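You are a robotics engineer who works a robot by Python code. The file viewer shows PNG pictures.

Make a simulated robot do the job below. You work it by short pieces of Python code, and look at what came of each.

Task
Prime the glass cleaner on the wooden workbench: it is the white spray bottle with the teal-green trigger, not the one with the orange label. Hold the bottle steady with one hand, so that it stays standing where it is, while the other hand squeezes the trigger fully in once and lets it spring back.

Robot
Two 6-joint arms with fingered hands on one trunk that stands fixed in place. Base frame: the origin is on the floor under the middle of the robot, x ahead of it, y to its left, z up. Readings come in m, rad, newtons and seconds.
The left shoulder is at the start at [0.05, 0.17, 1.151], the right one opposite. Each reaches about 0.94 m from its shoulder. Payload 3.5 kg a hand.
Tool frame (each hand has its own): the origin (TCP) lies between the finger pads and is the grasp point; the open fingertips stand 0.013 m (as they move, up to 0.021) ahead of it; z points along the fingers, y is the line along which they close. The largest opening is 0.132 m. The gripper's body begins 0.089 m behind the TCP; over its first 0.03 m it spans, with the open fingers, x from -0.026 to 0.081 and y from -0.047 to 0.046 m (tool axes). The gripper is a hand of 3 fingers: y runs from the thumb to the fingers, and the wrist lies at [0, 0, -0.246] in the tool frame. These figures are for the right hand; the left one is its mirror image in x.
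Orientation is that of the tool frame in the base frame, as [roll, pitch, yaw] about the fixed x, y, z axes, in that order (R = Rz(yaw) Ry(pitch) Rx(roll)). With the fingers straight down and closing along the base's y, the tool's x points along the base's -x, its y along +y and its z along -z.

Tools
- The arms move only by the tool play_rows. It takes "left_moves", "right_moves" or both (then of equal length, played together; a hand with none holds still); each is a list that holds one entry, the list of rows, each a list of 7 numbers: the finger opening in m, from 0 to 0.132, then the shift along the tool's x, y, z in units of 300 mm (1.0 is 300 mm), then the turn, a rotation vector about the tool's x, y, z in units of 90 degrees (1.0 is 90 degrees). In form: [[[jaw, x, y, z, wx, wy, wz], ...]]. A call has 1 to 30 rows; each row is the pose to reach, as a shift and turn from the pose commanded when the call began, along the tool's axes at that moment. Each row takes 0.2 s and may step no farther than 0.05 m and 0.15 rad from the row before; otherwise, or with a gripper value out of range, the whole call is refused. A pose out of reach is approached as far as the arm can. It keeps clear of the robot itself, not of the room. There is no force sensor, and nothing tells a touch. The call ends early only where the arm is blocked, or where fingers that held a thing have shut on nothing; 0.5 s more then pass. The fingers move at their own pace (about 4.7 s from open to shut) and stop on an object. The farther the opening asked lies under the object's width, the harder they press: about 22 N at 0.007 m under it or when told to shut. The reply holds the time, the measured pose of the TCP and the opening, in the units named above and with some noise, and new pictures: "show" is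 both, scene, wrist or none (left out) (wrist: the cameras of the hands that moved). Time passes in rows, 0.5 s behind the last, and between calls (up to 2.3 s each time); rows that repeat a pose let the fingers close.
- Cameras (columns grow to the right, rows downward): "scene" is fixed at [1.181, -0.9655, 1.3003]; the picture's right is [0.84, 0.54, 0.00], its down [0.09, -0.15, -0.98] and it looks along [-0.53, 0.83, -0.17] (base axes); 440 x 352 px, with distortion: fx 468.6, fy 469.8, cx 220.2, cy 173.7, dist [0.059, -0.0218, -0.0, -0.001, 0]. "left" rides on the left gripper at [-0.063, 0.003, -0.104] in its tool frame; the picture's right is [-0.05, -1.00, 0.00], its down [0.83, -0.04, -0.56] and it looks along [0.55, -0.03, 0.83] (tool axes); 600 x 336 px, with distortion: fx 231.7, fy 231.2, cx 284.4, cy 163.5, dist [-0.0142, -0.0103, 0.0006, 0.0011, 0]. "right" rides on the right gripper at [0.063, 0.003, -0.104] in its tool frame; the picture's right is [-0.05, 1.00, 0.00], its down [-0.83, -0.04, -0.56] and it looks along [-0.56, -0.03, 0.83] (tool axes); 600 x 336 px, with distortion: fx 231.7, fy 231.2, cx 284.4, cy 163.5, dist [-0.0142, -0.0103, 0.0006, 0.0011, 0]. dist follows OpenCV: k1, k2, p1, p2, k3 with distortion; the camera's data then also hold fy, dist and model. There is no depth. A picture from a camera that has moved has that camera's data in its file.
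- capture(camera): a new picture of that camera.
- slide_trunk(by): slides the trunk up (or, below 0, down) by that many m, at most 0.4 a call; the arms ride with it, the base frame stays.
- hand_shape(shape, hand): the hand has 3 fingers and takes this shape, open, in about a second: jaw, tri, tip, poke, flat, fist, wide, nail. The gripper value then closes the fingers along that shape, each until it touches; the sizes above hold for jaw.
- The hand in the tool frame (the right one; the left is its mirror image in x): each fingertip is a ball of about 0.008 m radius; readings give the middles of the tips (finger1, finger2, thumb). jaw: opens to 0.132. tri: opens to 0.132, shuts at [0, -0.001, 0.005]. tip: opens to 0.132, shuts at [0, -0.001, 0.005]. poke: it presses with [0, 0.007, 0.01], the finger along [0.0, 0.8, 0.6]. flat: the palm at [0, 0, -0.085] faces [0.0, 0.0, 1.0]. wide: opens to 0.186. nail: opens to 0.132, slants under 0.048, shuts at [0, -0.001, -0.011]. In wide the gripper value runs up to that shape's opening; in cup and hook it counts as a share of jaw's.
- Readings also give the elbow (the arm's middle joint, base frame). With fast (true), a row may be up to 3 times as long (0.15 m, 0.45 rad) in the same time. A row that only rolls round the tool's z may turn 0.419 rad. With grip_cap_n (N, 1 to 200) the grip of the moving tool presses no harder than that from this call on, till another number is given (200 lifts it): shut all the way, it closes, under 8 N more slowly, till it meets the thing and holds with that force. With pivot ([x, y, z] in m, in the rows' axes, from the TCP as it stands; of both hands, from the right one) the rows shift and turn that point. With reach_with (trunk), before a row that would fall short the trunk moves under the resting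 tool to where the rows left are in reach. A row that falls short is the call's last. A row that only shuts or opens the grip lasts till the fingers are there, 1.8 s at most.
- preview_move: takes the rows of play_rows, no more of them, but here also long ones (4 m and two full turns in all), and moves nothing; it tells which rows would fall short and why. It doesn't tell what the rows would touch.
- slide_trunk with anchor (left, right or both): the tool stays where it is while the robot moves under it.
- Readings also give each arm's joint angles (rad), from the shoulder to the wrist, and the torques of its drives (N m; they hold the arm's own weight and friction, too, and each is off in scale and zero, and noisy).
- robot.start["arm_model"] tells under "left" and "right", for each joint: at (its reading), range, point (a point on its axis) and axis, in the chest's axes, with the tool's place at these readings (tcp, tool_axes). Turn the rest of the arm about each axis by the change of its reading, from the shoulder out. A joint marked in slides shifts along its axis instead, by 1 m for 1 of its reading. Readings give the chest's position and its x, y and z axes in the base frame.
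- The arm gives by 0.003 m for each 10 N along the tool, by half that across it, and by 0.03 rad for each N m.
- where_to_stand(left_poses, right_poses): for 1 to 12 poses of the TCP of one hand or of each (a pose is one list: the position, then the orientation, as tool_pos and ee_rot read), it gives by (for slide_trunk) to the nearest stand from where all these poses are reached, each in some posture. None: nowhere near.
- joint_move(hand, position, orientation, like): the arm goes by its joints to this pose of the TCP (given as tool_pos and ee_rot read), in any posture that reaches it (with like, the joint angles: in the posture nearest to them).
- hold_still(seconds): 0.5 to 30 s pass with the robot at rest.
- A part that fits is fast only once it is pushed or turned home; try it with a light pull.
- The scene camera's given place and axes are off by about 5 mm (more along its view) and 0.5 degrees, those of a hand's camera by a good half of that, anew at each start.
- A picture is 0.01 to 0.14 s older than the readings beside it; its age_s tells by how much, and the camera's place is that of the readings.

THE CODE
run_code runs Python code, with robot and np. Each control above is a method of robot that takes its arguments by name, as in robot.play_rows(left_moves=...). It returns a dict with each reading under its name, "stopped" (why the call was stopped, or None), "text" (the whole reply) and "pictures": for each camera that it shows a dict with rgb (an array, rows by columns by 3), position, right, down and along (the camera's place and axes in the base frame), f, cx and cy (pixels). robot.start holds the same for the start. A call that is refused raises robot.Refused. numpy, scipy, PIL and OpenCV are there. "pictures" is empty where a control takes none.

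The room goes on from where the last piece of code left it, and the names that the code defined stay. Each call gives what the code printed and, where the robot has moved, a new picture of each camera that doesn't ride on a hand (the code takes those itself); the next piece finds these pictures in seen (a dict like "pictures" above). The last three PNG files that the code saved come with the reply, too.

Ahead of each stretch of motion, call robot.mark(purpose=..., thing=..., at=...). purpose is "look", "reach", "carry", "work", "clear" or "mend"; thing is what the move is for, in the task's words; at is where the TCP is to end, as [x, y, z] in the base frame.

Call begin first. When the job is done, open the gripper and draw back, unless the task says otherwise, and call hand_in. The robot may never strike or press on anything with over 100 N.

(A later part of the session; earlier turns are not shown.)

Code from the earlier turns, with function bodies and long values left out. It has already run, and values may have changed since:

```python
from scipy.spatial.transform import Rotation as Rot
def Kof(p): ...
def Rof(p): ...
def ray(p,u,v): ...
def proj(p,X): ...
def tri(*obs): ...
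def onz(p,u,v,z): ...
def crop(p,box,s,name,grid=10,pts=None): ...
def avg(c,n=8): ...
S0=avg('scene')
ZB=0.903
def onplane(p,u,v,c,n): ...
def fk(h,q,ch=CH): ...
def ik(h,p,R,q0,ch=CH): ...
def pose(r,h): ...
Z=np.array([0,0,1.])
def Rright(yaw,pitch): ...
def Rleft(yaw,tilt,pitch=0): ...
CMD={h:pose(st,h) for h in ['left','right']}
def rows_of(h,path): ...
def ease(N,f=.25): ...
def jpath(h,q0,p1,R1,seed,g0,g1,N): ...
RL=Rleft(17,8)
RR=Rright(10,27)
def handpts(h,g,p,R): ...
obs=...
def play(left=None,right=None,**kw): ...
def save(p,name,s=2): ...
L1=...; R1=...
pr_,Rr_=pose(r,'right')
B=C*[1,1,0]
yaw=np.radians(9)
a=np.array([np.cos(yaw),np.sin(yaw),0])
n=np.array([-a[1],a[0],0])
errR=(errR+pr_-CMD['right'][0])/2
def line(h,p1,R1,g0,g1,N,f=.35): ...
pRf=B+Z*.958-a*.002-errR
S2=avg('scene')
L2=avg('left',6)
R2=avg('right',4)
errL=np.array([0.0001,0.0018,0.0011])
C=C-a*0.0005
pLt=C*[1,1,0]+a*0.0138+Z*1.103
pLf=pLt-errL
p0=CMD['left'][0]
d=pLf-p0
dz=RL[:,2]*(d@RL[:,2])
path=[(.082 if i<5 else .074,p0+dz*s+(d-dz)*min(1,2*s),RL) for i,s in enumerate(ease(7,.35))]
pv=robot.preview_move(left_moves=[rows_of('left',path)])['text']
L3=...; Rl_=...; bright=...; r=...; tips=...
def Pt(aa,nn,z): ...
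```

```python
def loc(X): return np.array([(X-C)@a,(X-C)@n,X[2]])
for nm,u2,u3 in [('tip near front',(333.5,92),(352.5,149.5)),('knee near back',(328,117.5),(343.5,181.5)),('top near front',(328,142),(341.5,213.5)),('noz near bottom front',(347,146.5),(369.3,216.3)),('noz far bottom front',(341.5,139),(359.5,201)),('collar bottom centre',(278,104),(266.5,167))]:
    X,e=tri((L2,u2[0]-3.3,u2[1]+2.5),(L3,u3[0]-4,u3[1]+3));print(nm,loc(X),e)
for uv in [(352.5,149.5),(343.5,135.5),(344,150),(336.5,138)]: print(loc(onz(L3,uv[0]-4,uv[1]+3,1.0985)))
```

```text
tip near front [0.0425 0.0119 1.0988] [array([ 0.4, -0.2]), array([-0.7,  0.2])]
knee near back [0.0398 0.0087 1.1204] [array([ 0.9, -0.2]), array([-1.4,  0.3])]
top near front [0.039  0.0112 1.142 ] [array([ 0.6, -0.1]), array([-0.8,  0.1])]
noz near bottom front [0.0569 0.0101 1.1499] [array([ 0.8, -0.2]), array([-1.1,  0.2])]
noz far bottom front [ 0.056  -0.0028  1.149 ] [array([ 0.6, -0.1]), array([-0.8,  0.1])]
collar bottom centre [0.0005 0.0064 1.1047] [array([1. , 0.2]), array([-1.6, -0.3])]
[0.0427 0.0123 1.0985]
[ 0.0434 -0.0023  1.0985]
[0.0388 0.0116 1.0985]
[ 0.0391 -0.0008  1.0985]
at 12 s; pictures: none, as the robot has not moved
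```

```python
pL0=CMD['left'][0].copy()
pc=pL0+n*0.0042+a*0.0013
path=[(.070,pL0+(pc-pL0)*.5,RL),(.066,pc,RL),(.062,pc,RL),(.058,pc,RL)]
for g,s in [(.0545,.0008),(.051,.0022),(.0475,.0037),(.044,.0052)]: path.append((g,pc-a*s,RL))
robot.mark(purpose='work',thing='teal-green trigger: squeeze it fully in',at=[float(x) for x in path[-1][1]])
r=play(left=path)
def look():
    S=avg('scene');L=avg('left',6)
    p_,R_=pose(r,'left');t=p_+np.array(r['left_fingertips'])@R_.T;print([loc(x) for x in t])
    crop(S,(260,140,350,230),11,'a.png');crop(bright(L),(180,90,420,270),5,'b.png',grid=20);return S,L
S4,L4=look()
```

```text
clock: 15.3
left_tool_pos: [0.8092, -0.0406, 1.1023]
left_ee_rot: [-1.585, -1.434, -2.827]
left_grip_width: 0.0459
left_shape: jaw
left_fingertips: [[-0.0115, 0.0315, 0.0052], [0.0124, 0.0308, 0.0045], [0.0002, -0.03, 0.0037]]
left_joint angles: [0.037, 1.503, 0.0, 0.269, 1.587, -1.309, 2.934]
left_joint torques: [-0.67, 27.02, -0.61, -1.62, 2.5, 0.11, -0.08]
left_elbow: [0.637, 0.1908, 1.1134]
right_tool_pos: [0.7979, -0.0447, 0.9583]
right_ee_rot: [-3.132, 1.095, -2.959]
right_grip_width: 0.0517
right_shape: jaw
right_fingertips: [[0.012, 0.0345, 0.0049], [-0.0119, 0.034, 0.0052], [-0.0003, -0.0341, 0.0045]]
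right_joint angles: [-0.166, 1.424, 0.0, 0.124, 0.012, -0.326, -1.588]
right_joint torques: [0.8, 14.15, -0.75, -2.28, 0.16, 0.7, 0.12]
right_elbow: [0.4818, -0.0974, 1.0874]
left joints allow a turn about the tool's z of: [5.934, 0.0]
trunk travel left (down, up): [-0.636, 0.074]
chest position: [0.0006, -0.0003, 1.1502]
chest axes: [[1.0, 0.0, -0.0009], [0.0, 1.0, -0.0001], [0.0009, 0.0001, 1.0]]
stopped None
left err [-0.0003  0.0007  0.0004] [0.001  0.0033 0.0038]
right err [-0.0005 -0.001  -0.0016] [-0.0051  0.0037 -0.0005]
[array([-0.0193, -0.0062,  1.0866]), array([-0.0219, -0.0059,  1.1104]), array([0.0392, 0.0037, 1.1066])]
at 16 s; pictures: scene, a.png, b.png
```

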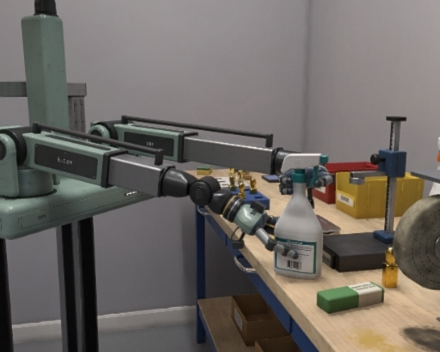

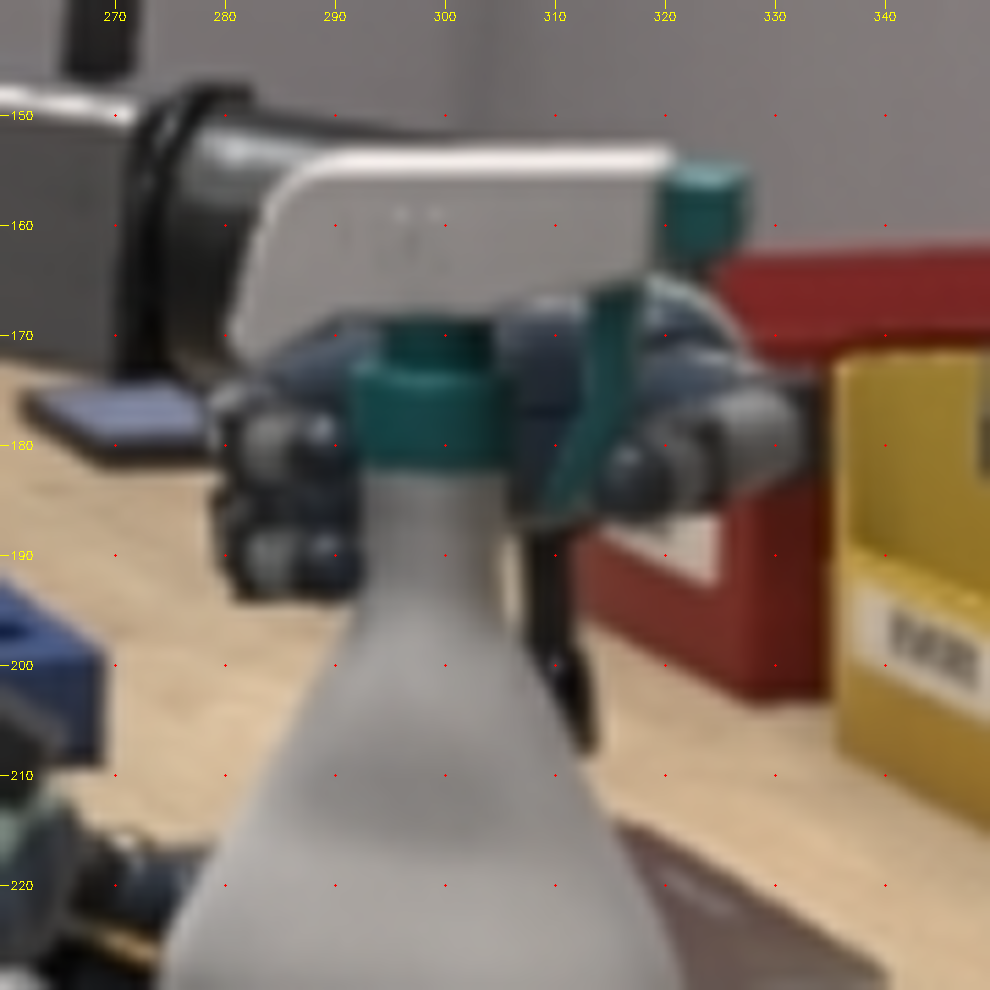

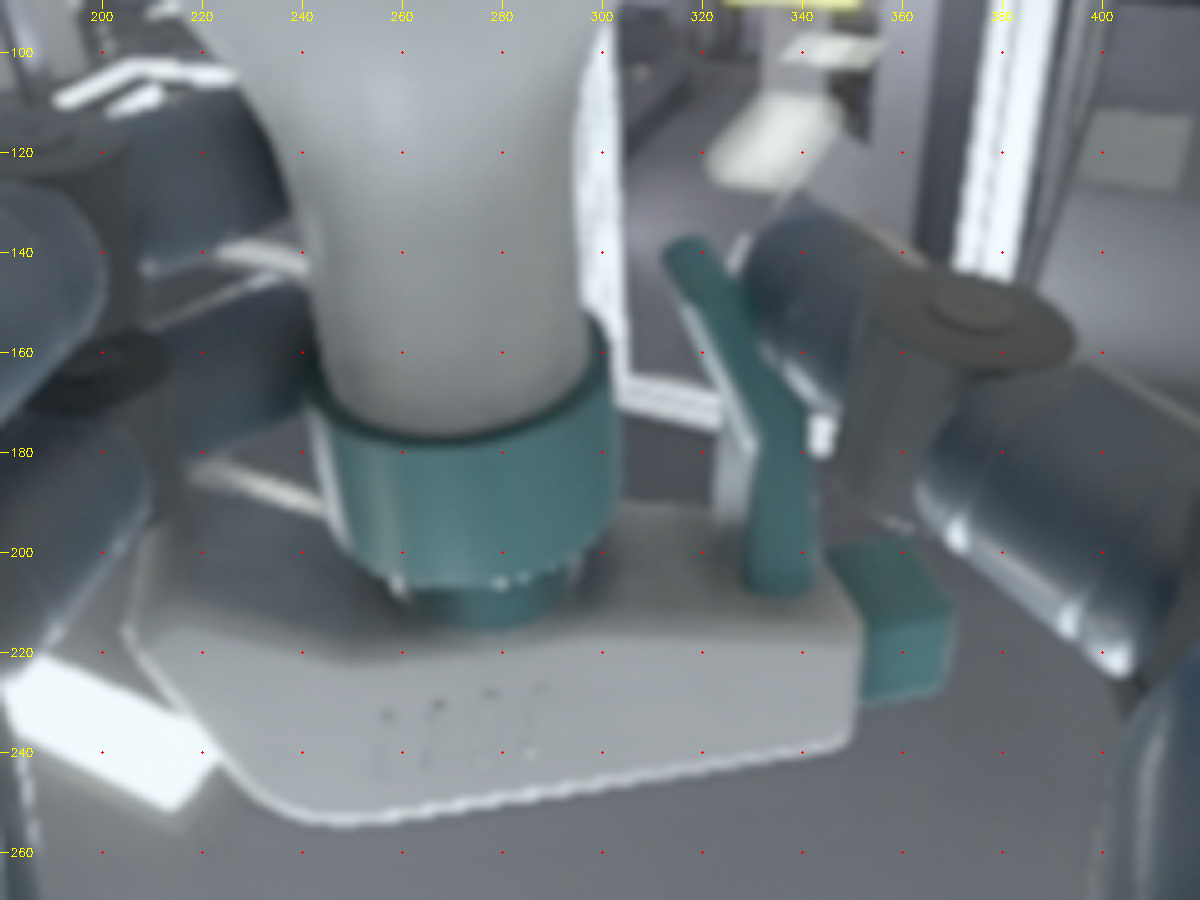

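```python
p1=CMD['left'][0].copy()
path=[(.0405,p1-a*.0007-Z*.001,RL),(.037,p1-a*.0014-Z*.0017,RL),(.0335,p1-a*.0018-Z*.002,RL)]
r=play(left=path)
S5,L5=look()
crop(S5,(240,210,350,300),9,'c.png')
```

```text
clock: 16.8
left_tool_pos: [0.8093, -0.0407, 1.1024]
left_ee_rot: [-1.573, -1.437, -2.841]
left_grip_width: 0.0403
left_shape: jaw
left_fingertips: [[-0.012, 0.0299, 0.0048], [0.012, 0.0282, 0.0044], [-0.0005, -0.0269, 0.004]]
left_joint angles: [0.037, 1.501, 0.0, 0.267, 1.59, -1.309, 2.936]
left_joint torques: [-0.2, 22.96, -0.34, -1.34, 1.47, 0.19, -0.1]
left_elbow: [0.6378, 0.1928, 1.1101]
right_tool_pos: [0.7978, -0.0446, 0.9583]
right_ee_rot: [-3.13, 1.096, -2.96]
right_grip_width: 0.0517
right_shape: jaw
right_fingertips: [[0.012, 0.0345, 0.0049], [-0.0119, 0.034, 0.0052], [-0.0003, -0.0341, 0.0045]]
right_joint angles: [-0.166, 1.424, 0.0, 0.124, 0.01, -0.326, -1.588]
right_joint torques: [0.72, 13.32, -0.76, -3.19, 0.22, 0.63, 0.12]
right_elbow: [0.4818, -0.0974, 1.0874]
left joints allow a turn about the tool's z of: [5.934, 0.0]
trunk travel left (down, up): [-0.636, 0.074]
chest position: [0.0003, -0.0004, 1.1503]
chest axes: [[1.0, 0.0, -0.0007], [0.0, 1.0, 0.0], [0.0007, 0.0, 1.0]]
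stopped None
left err [0.0016 0.0009 0.0025] [-0.0014  0.0057  0.0017]
right err [-0.0006 -0.0009 -0.0016] [-0.0058  0.0026 -0.0033]
[array([-0.0177, -0.0056,  1.0865]), array([-0.0192, -0.0055,  1.1105]), array([0.0364, 0.0029, 1.1055])]
at 17 s; pictures: scene, a.png, b.png, c.png
```

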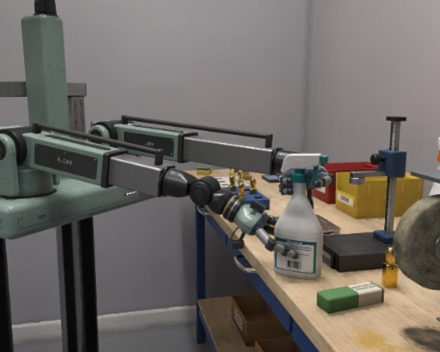

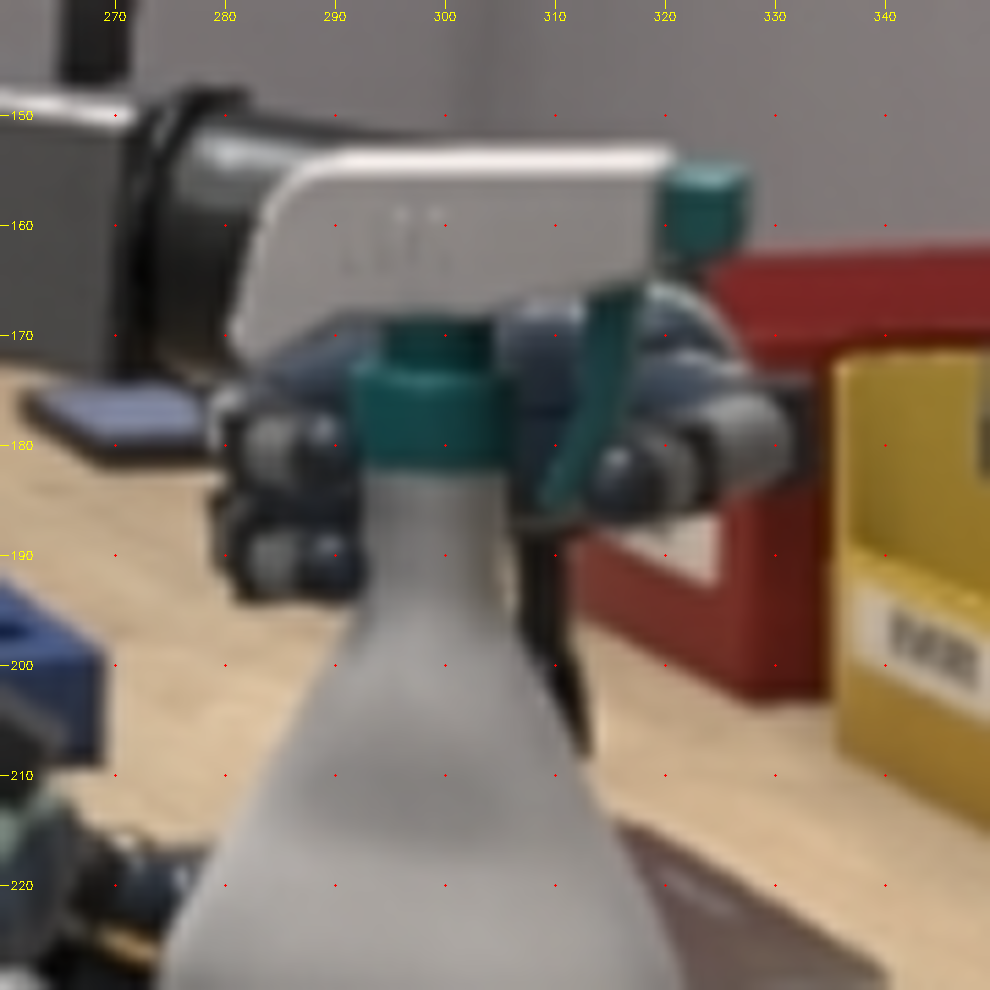

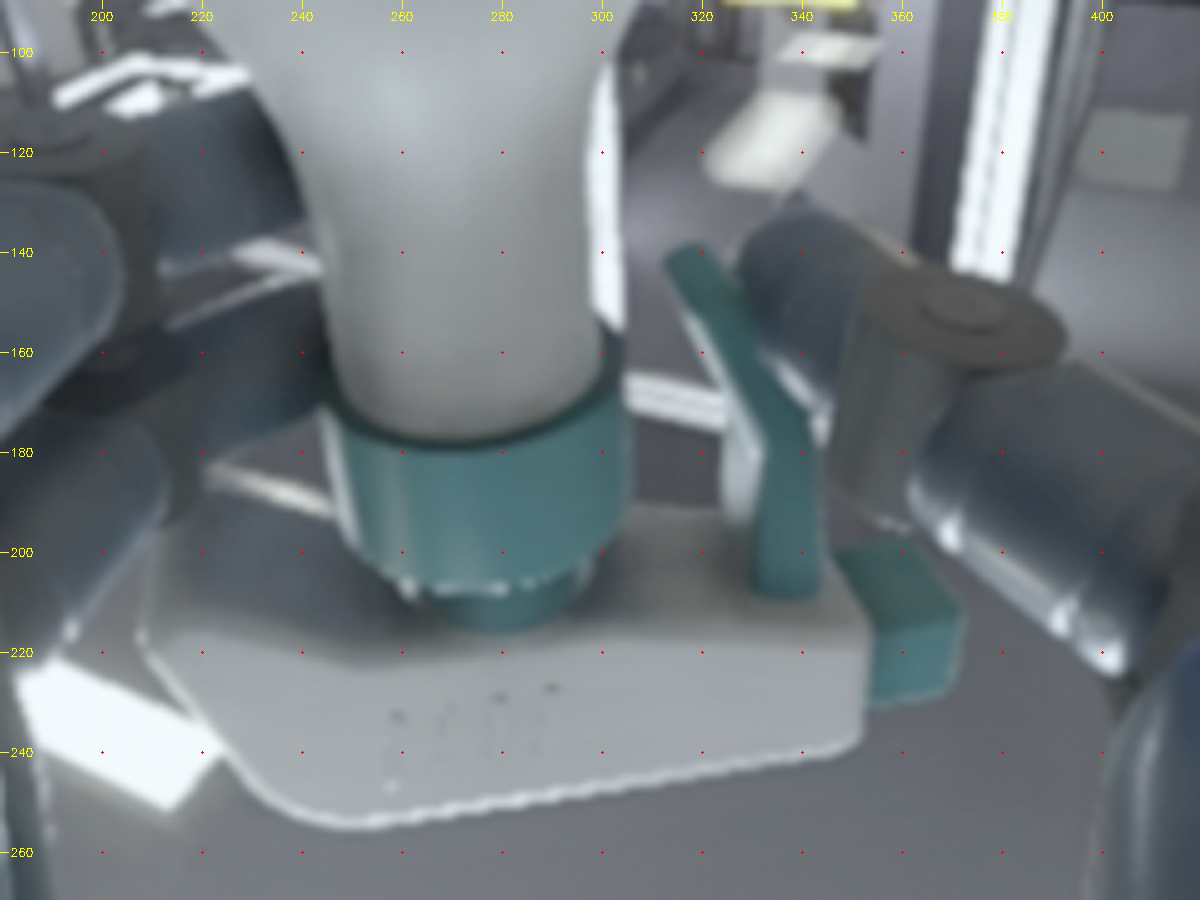

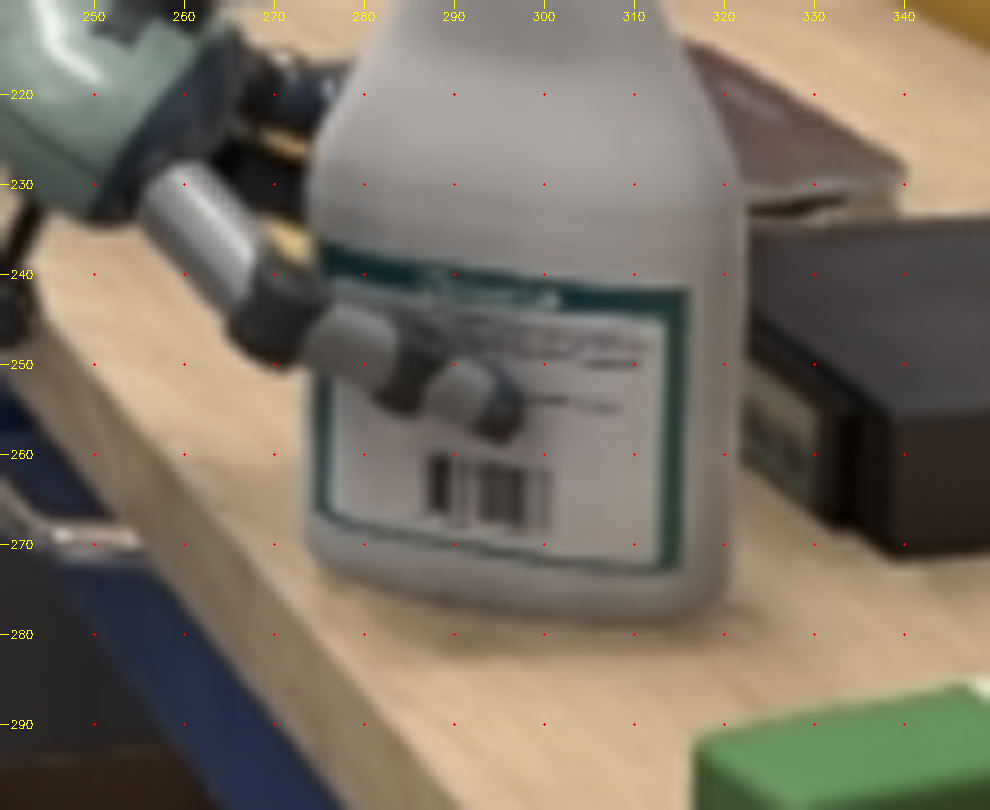

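```python
p2=CMD['left'][0].copy()
pe=pc-Z*.001-a*.001
path=[(g,p2+(pe-p2)*s,RL) for g,s in [(.040,.1),(.0455,.3),(.051,.6),(.0565,.9),(.062,1),(.0675,1),(.073,1),(.0785,1),(.082,1)]]
path=path[:5]+[(.082,pe,RL)]
robot.mark(purpose='work',thing='teal-green trigger: let it spring back',at=[float(x) for x in pe])
r=play(left=path)
S6,L6=look()
if r['left_grip_width']>.076:
    pout=pe-RL[:,2]*.09-a*.012
    path=[(.082,pe-RL[:,2]*.09*s-a*.012*max(0,(s-.4)/.6),RL) for s in ease(7,.35)]
    print(min(np.linalg.norm(x-obs['disc'][0])-rr-obs['disc'][1] for w in path for x,rr in handpts('left',*w)))
    print(onz(S0,356,218,ZB),onz(S0,336,208,ZB),onz(S0,329,203,ZB))
```

```text
clock: 18.9
left_tool_pos: [0.8134, -0.0383, 1.1028]
left_ee_rot: [-1.583, -1.427, -2.834]
left_grip_width: 0.0812
left_shape: jaw
left_fingertips: [[-0.0121, 0.0492, 0.0051], [0.012, 0.0479, 0.0051], [-0.0002, -0.0506, 0.0041]]
left_joint angles: [0.038, 1.503, 0.0, 0.272, 1.587, -1.312, 2.93]
left_joint torques: [-1.29, 21.29, -0.07, -2.32, 1.03, 0.04, 0.11]
left_elbow: [0.6422, 0.193, 1.1084]
right_tool_pos: [0.7977, -0.0448, 0.958]
right_ee_rot: [-3.141, 1.097, -2.97]
right_grip_width: 0.0517
right_shape: jaw
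right_fingertips: [[0.012, 0.0345, 0.0049], [-0.012, 0.033, 0.0053], [-0.0003, -0.0341, 0.0045]]
right_joint angles: [-0.164, 1.424, 0.0, 0.124, 0.026, -0.326, -1.6]
right_joint torques: [-1.07, 14.89, -0.78, -2.59, 0.21, 1.03, 0.02]
right_elbow: [0.4832, -0.0991, 1.0909]
left joints allow a turn about the tool's z of: [5.934, 0.0]
trunk travel left (down, up): [-0.636, 0.074]
chest position: [0.0003, -0.0004, 1.1502]
chest axes: [[1.0, 0.0, -0.0007], [0.0, 1.0, 0.0], [0.0007, 0.0, 1.0]]
stopped None
left err [-0.0003  0.0023  0.0019] [ 0.0029 -0.0035 -0.0012]
right err [-0.0007 -0.0011 -0.0019] [-0.0007  0.0025 -0.0035]
[array([-0.032 , -0.0067,  1.0838]), array([-0.0341, -0.0071,  1.1078]), array([0.064 , 0.0076, 1.1098])]
0.021617124538691974
[0.7694 0.4896 0.903 ] [0.6734 0.5814 0.903 ] [0.628  0.6394 0.903 ]
at 19 s; pictures: scene, a.png, b.png
```

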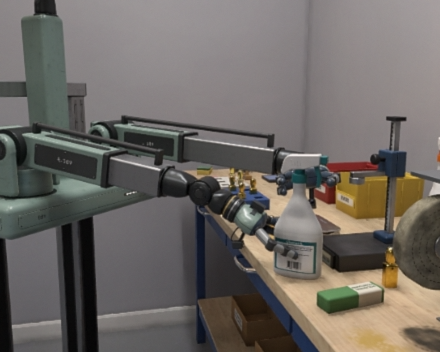

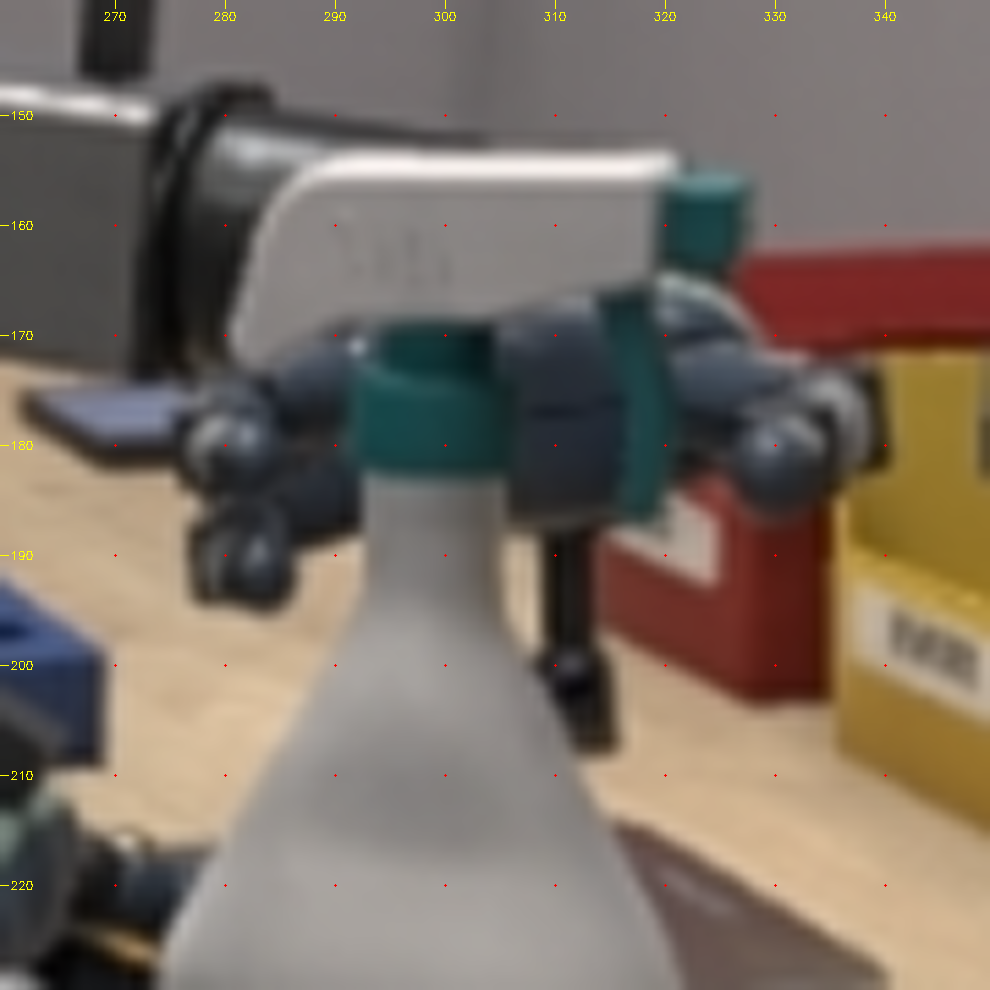

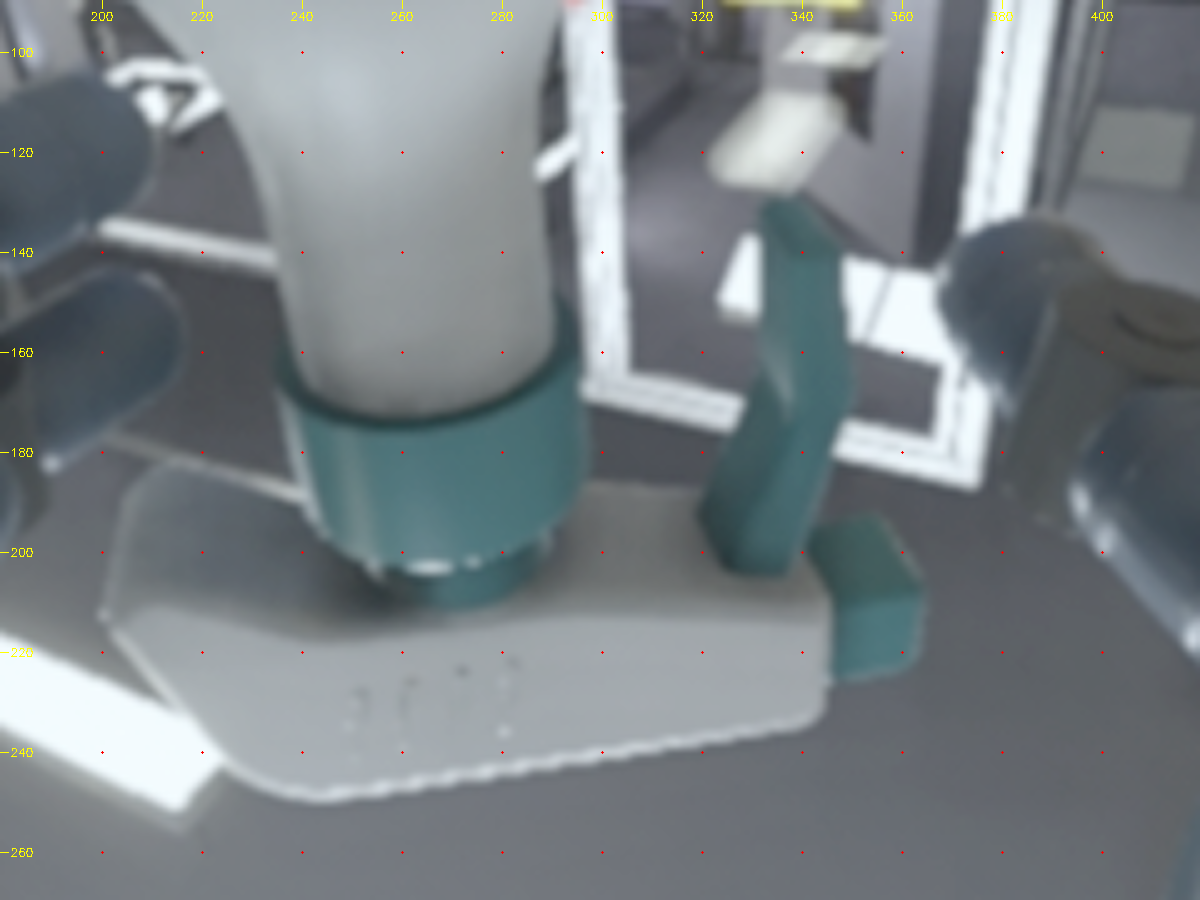

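```python
sL=list(ease(13,.3))
pathL=[(.082,pe-RL[:,2]*.125*s-a*.045*max(0,(s-.25)/.75)**1.5,RL) for s in sL]
pr0=CMD['right'][0].copy()
pathR=[(g,pr0,RR) for g in [.053,.060,.067,.074,.081]]+[(.095,pr0-RR[:,2]*.12*s,RR) for s in ease(8,.4)]
print(min(np.linalg.norm(x-obs['disc'][0])-rr-obs['disc'][1] for w in pathL for x,rr in handpts('left',*w)),
      min(np.linalg.norm(x-y)-r1-r2 for w,w2 in zip(pathR,pathL) for x,r1 in handpts('right',*w) for y,r2 in handpts('left',*w2)))
pv=robot.preview_move(left_moves=[rows_of('left',pathL)],right_moves=[rows_of('right',pathR)])['text'];print(pv)
if pv.startswith('every row'):
    robot.mark(purpose='clear',thing='glass cleaner bottle',at=[float(x) for x in pathR[-1][1]])
    r=play(pathL,pathR)
    S7=avg('scene');R7=avg('right',4)
    save({'rgb':np.hstack([S0['rgb'][120:330,220:440],S7['rgb'][120:330,220:440]])},'a.png',3);save(R7,'b.png')
    save({'rgb':np.clip(3*np.abs(S0['rgb'].astype(int)-S7['rgb']),0,255).astype(np.uint8)},'c.png',2)
```

```text
0.026735372435670292 0.033043772860380724
every row is in reach
left fingertips at the last pose, as now bent (base frame): [[0.69, 0.054, 1.083], [0.687, 0.053, 1.107], [0.783, 0.084, 1.109]]
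right fingertips at the last pose, as now bent (base frame): [[0.686, -0.03, 1.0], [0.696, -0.029, 1.021], [0.702, -0.096, 1.011]]
clock: 22.6
left_tool_pos: [0.7335, 0.0741, 1.1012]
left_ee_rot: [-1.581, -1.43, -2.836]
left_grip_width: 0.0816
left_shape: jaw
left_fingertips: [[-0.0121, 0.0492, 0.0051], [0.012, 0.0479, 0.0051], [-0.0002, -0.0506, 0.0041]]
left_joint angles: [0.223, 1.494, 0.0, 0.209, 1.574, -1.497, 2.922]
left_joint torques: [-1.02, 17.81, -0.11, -2.57, 1.06, -0.07, 0.06]
left_elbow: [0.563, 0.2871, 1.1081]
right_tool_pos: [0.6913, -0.0633, 1.0137]
right_ee_rot: [-3.141, 1.098, -2.968]
right_grip_width: 0.0927
right_shape: jaw
right_fingertips: [[0.0119, 0.0556, 0.0051], [-0.0122, 0.0554, 0.0058], [-0.0006, -0.0562, 0.0045]]
right_joint angles: [-0.162, 1.513, 0.0, 0.012, 0.024, -0.415, -1.599]
right_joint torques: [-0.56, 9.9, -0.77, 0.11, 0.07, 0.64, 0.08]
right_elbow: [0.3758, -0.1161, 1.1348]
left joints allow a turn about the tool's z of: [5.934, 0.0]
right joints allow a turn about the tool's z of: [4.538, -1.396]
trunk travel left (down, up): [-0.636, 0.074]
chest position: [0.0009, -0.0004, 1.15]
chest axes: [[1.0, 0.0, -0.0002], [0.0, 1.0, -0.0002], [0.0002, 0.0002, 1.0]]
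stopped None
left err [0.0008 0.0022 0.0003] [ 0.0017 -0.0007 -0.0012]
right err [-0.0018 -0.0011 -0.0006] [-0.0005  0.0015 -0.0015]
at 23 s; pictures: scene, a.png, b.png, c.png
```

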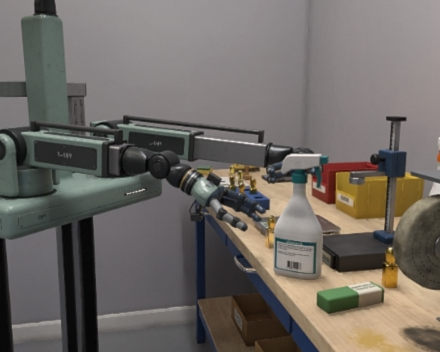

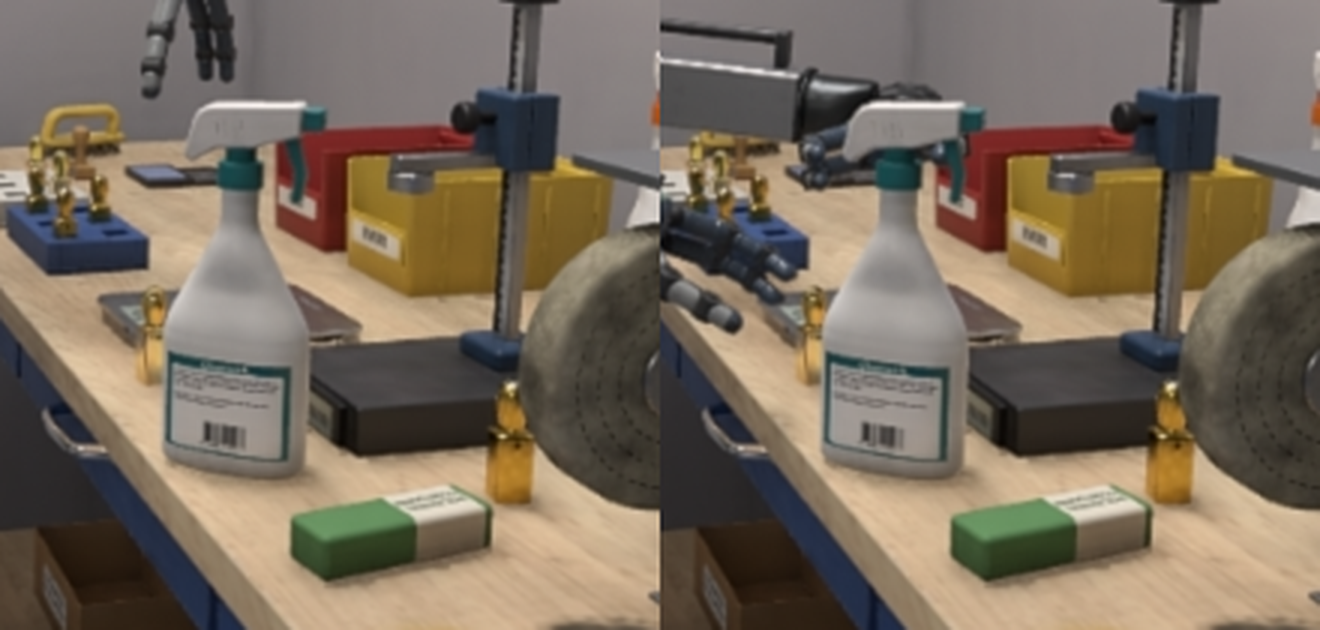

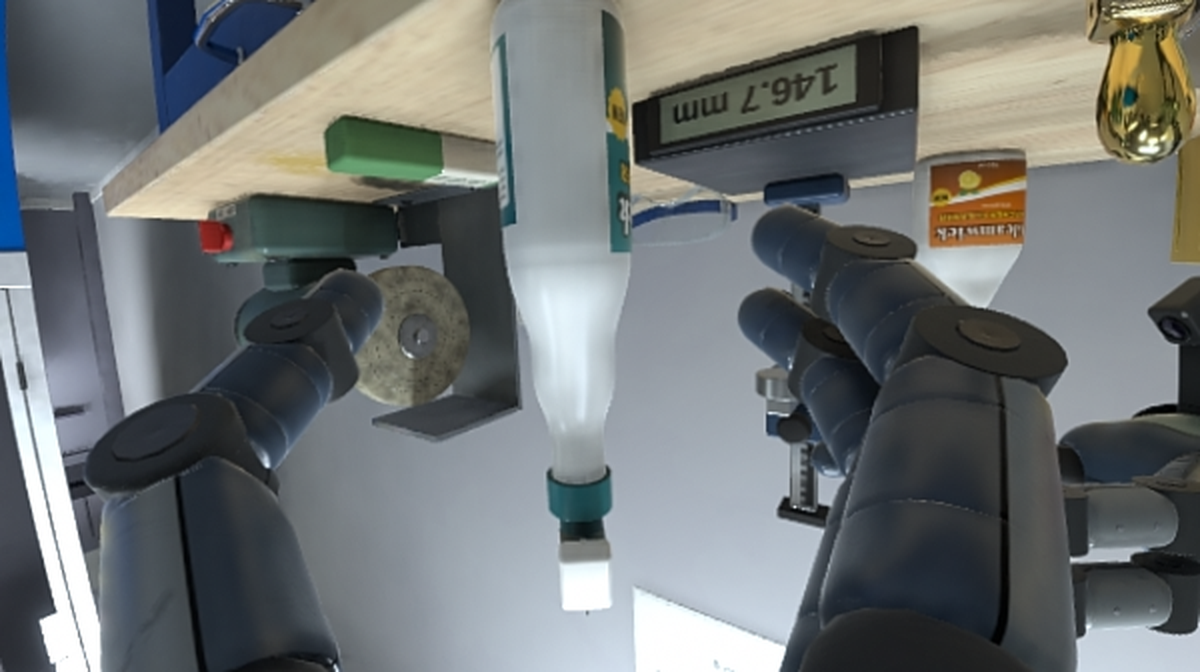

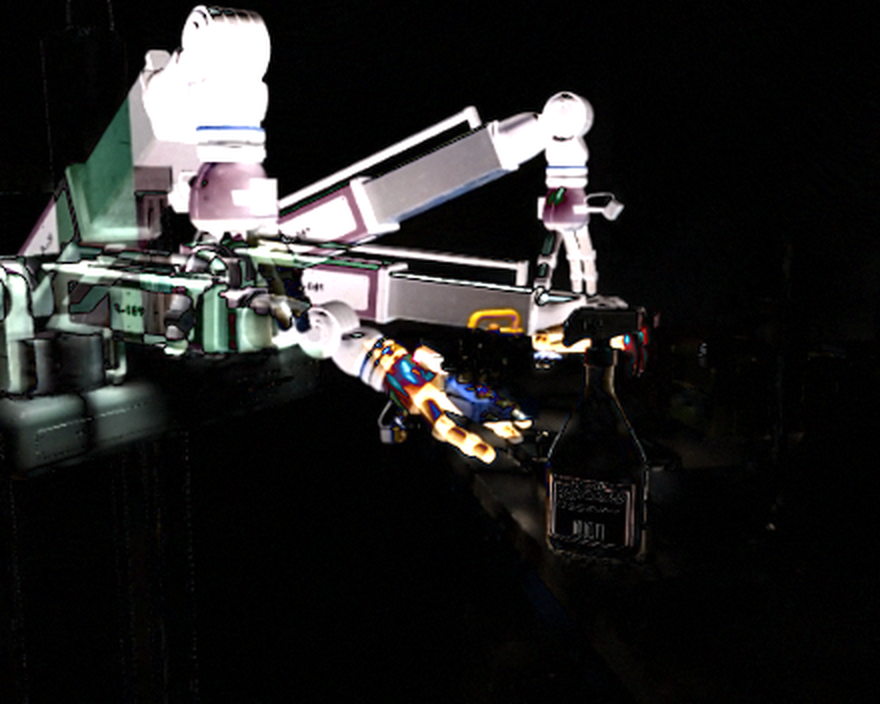

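Request:
hand_in()

```text
Handed in.
```

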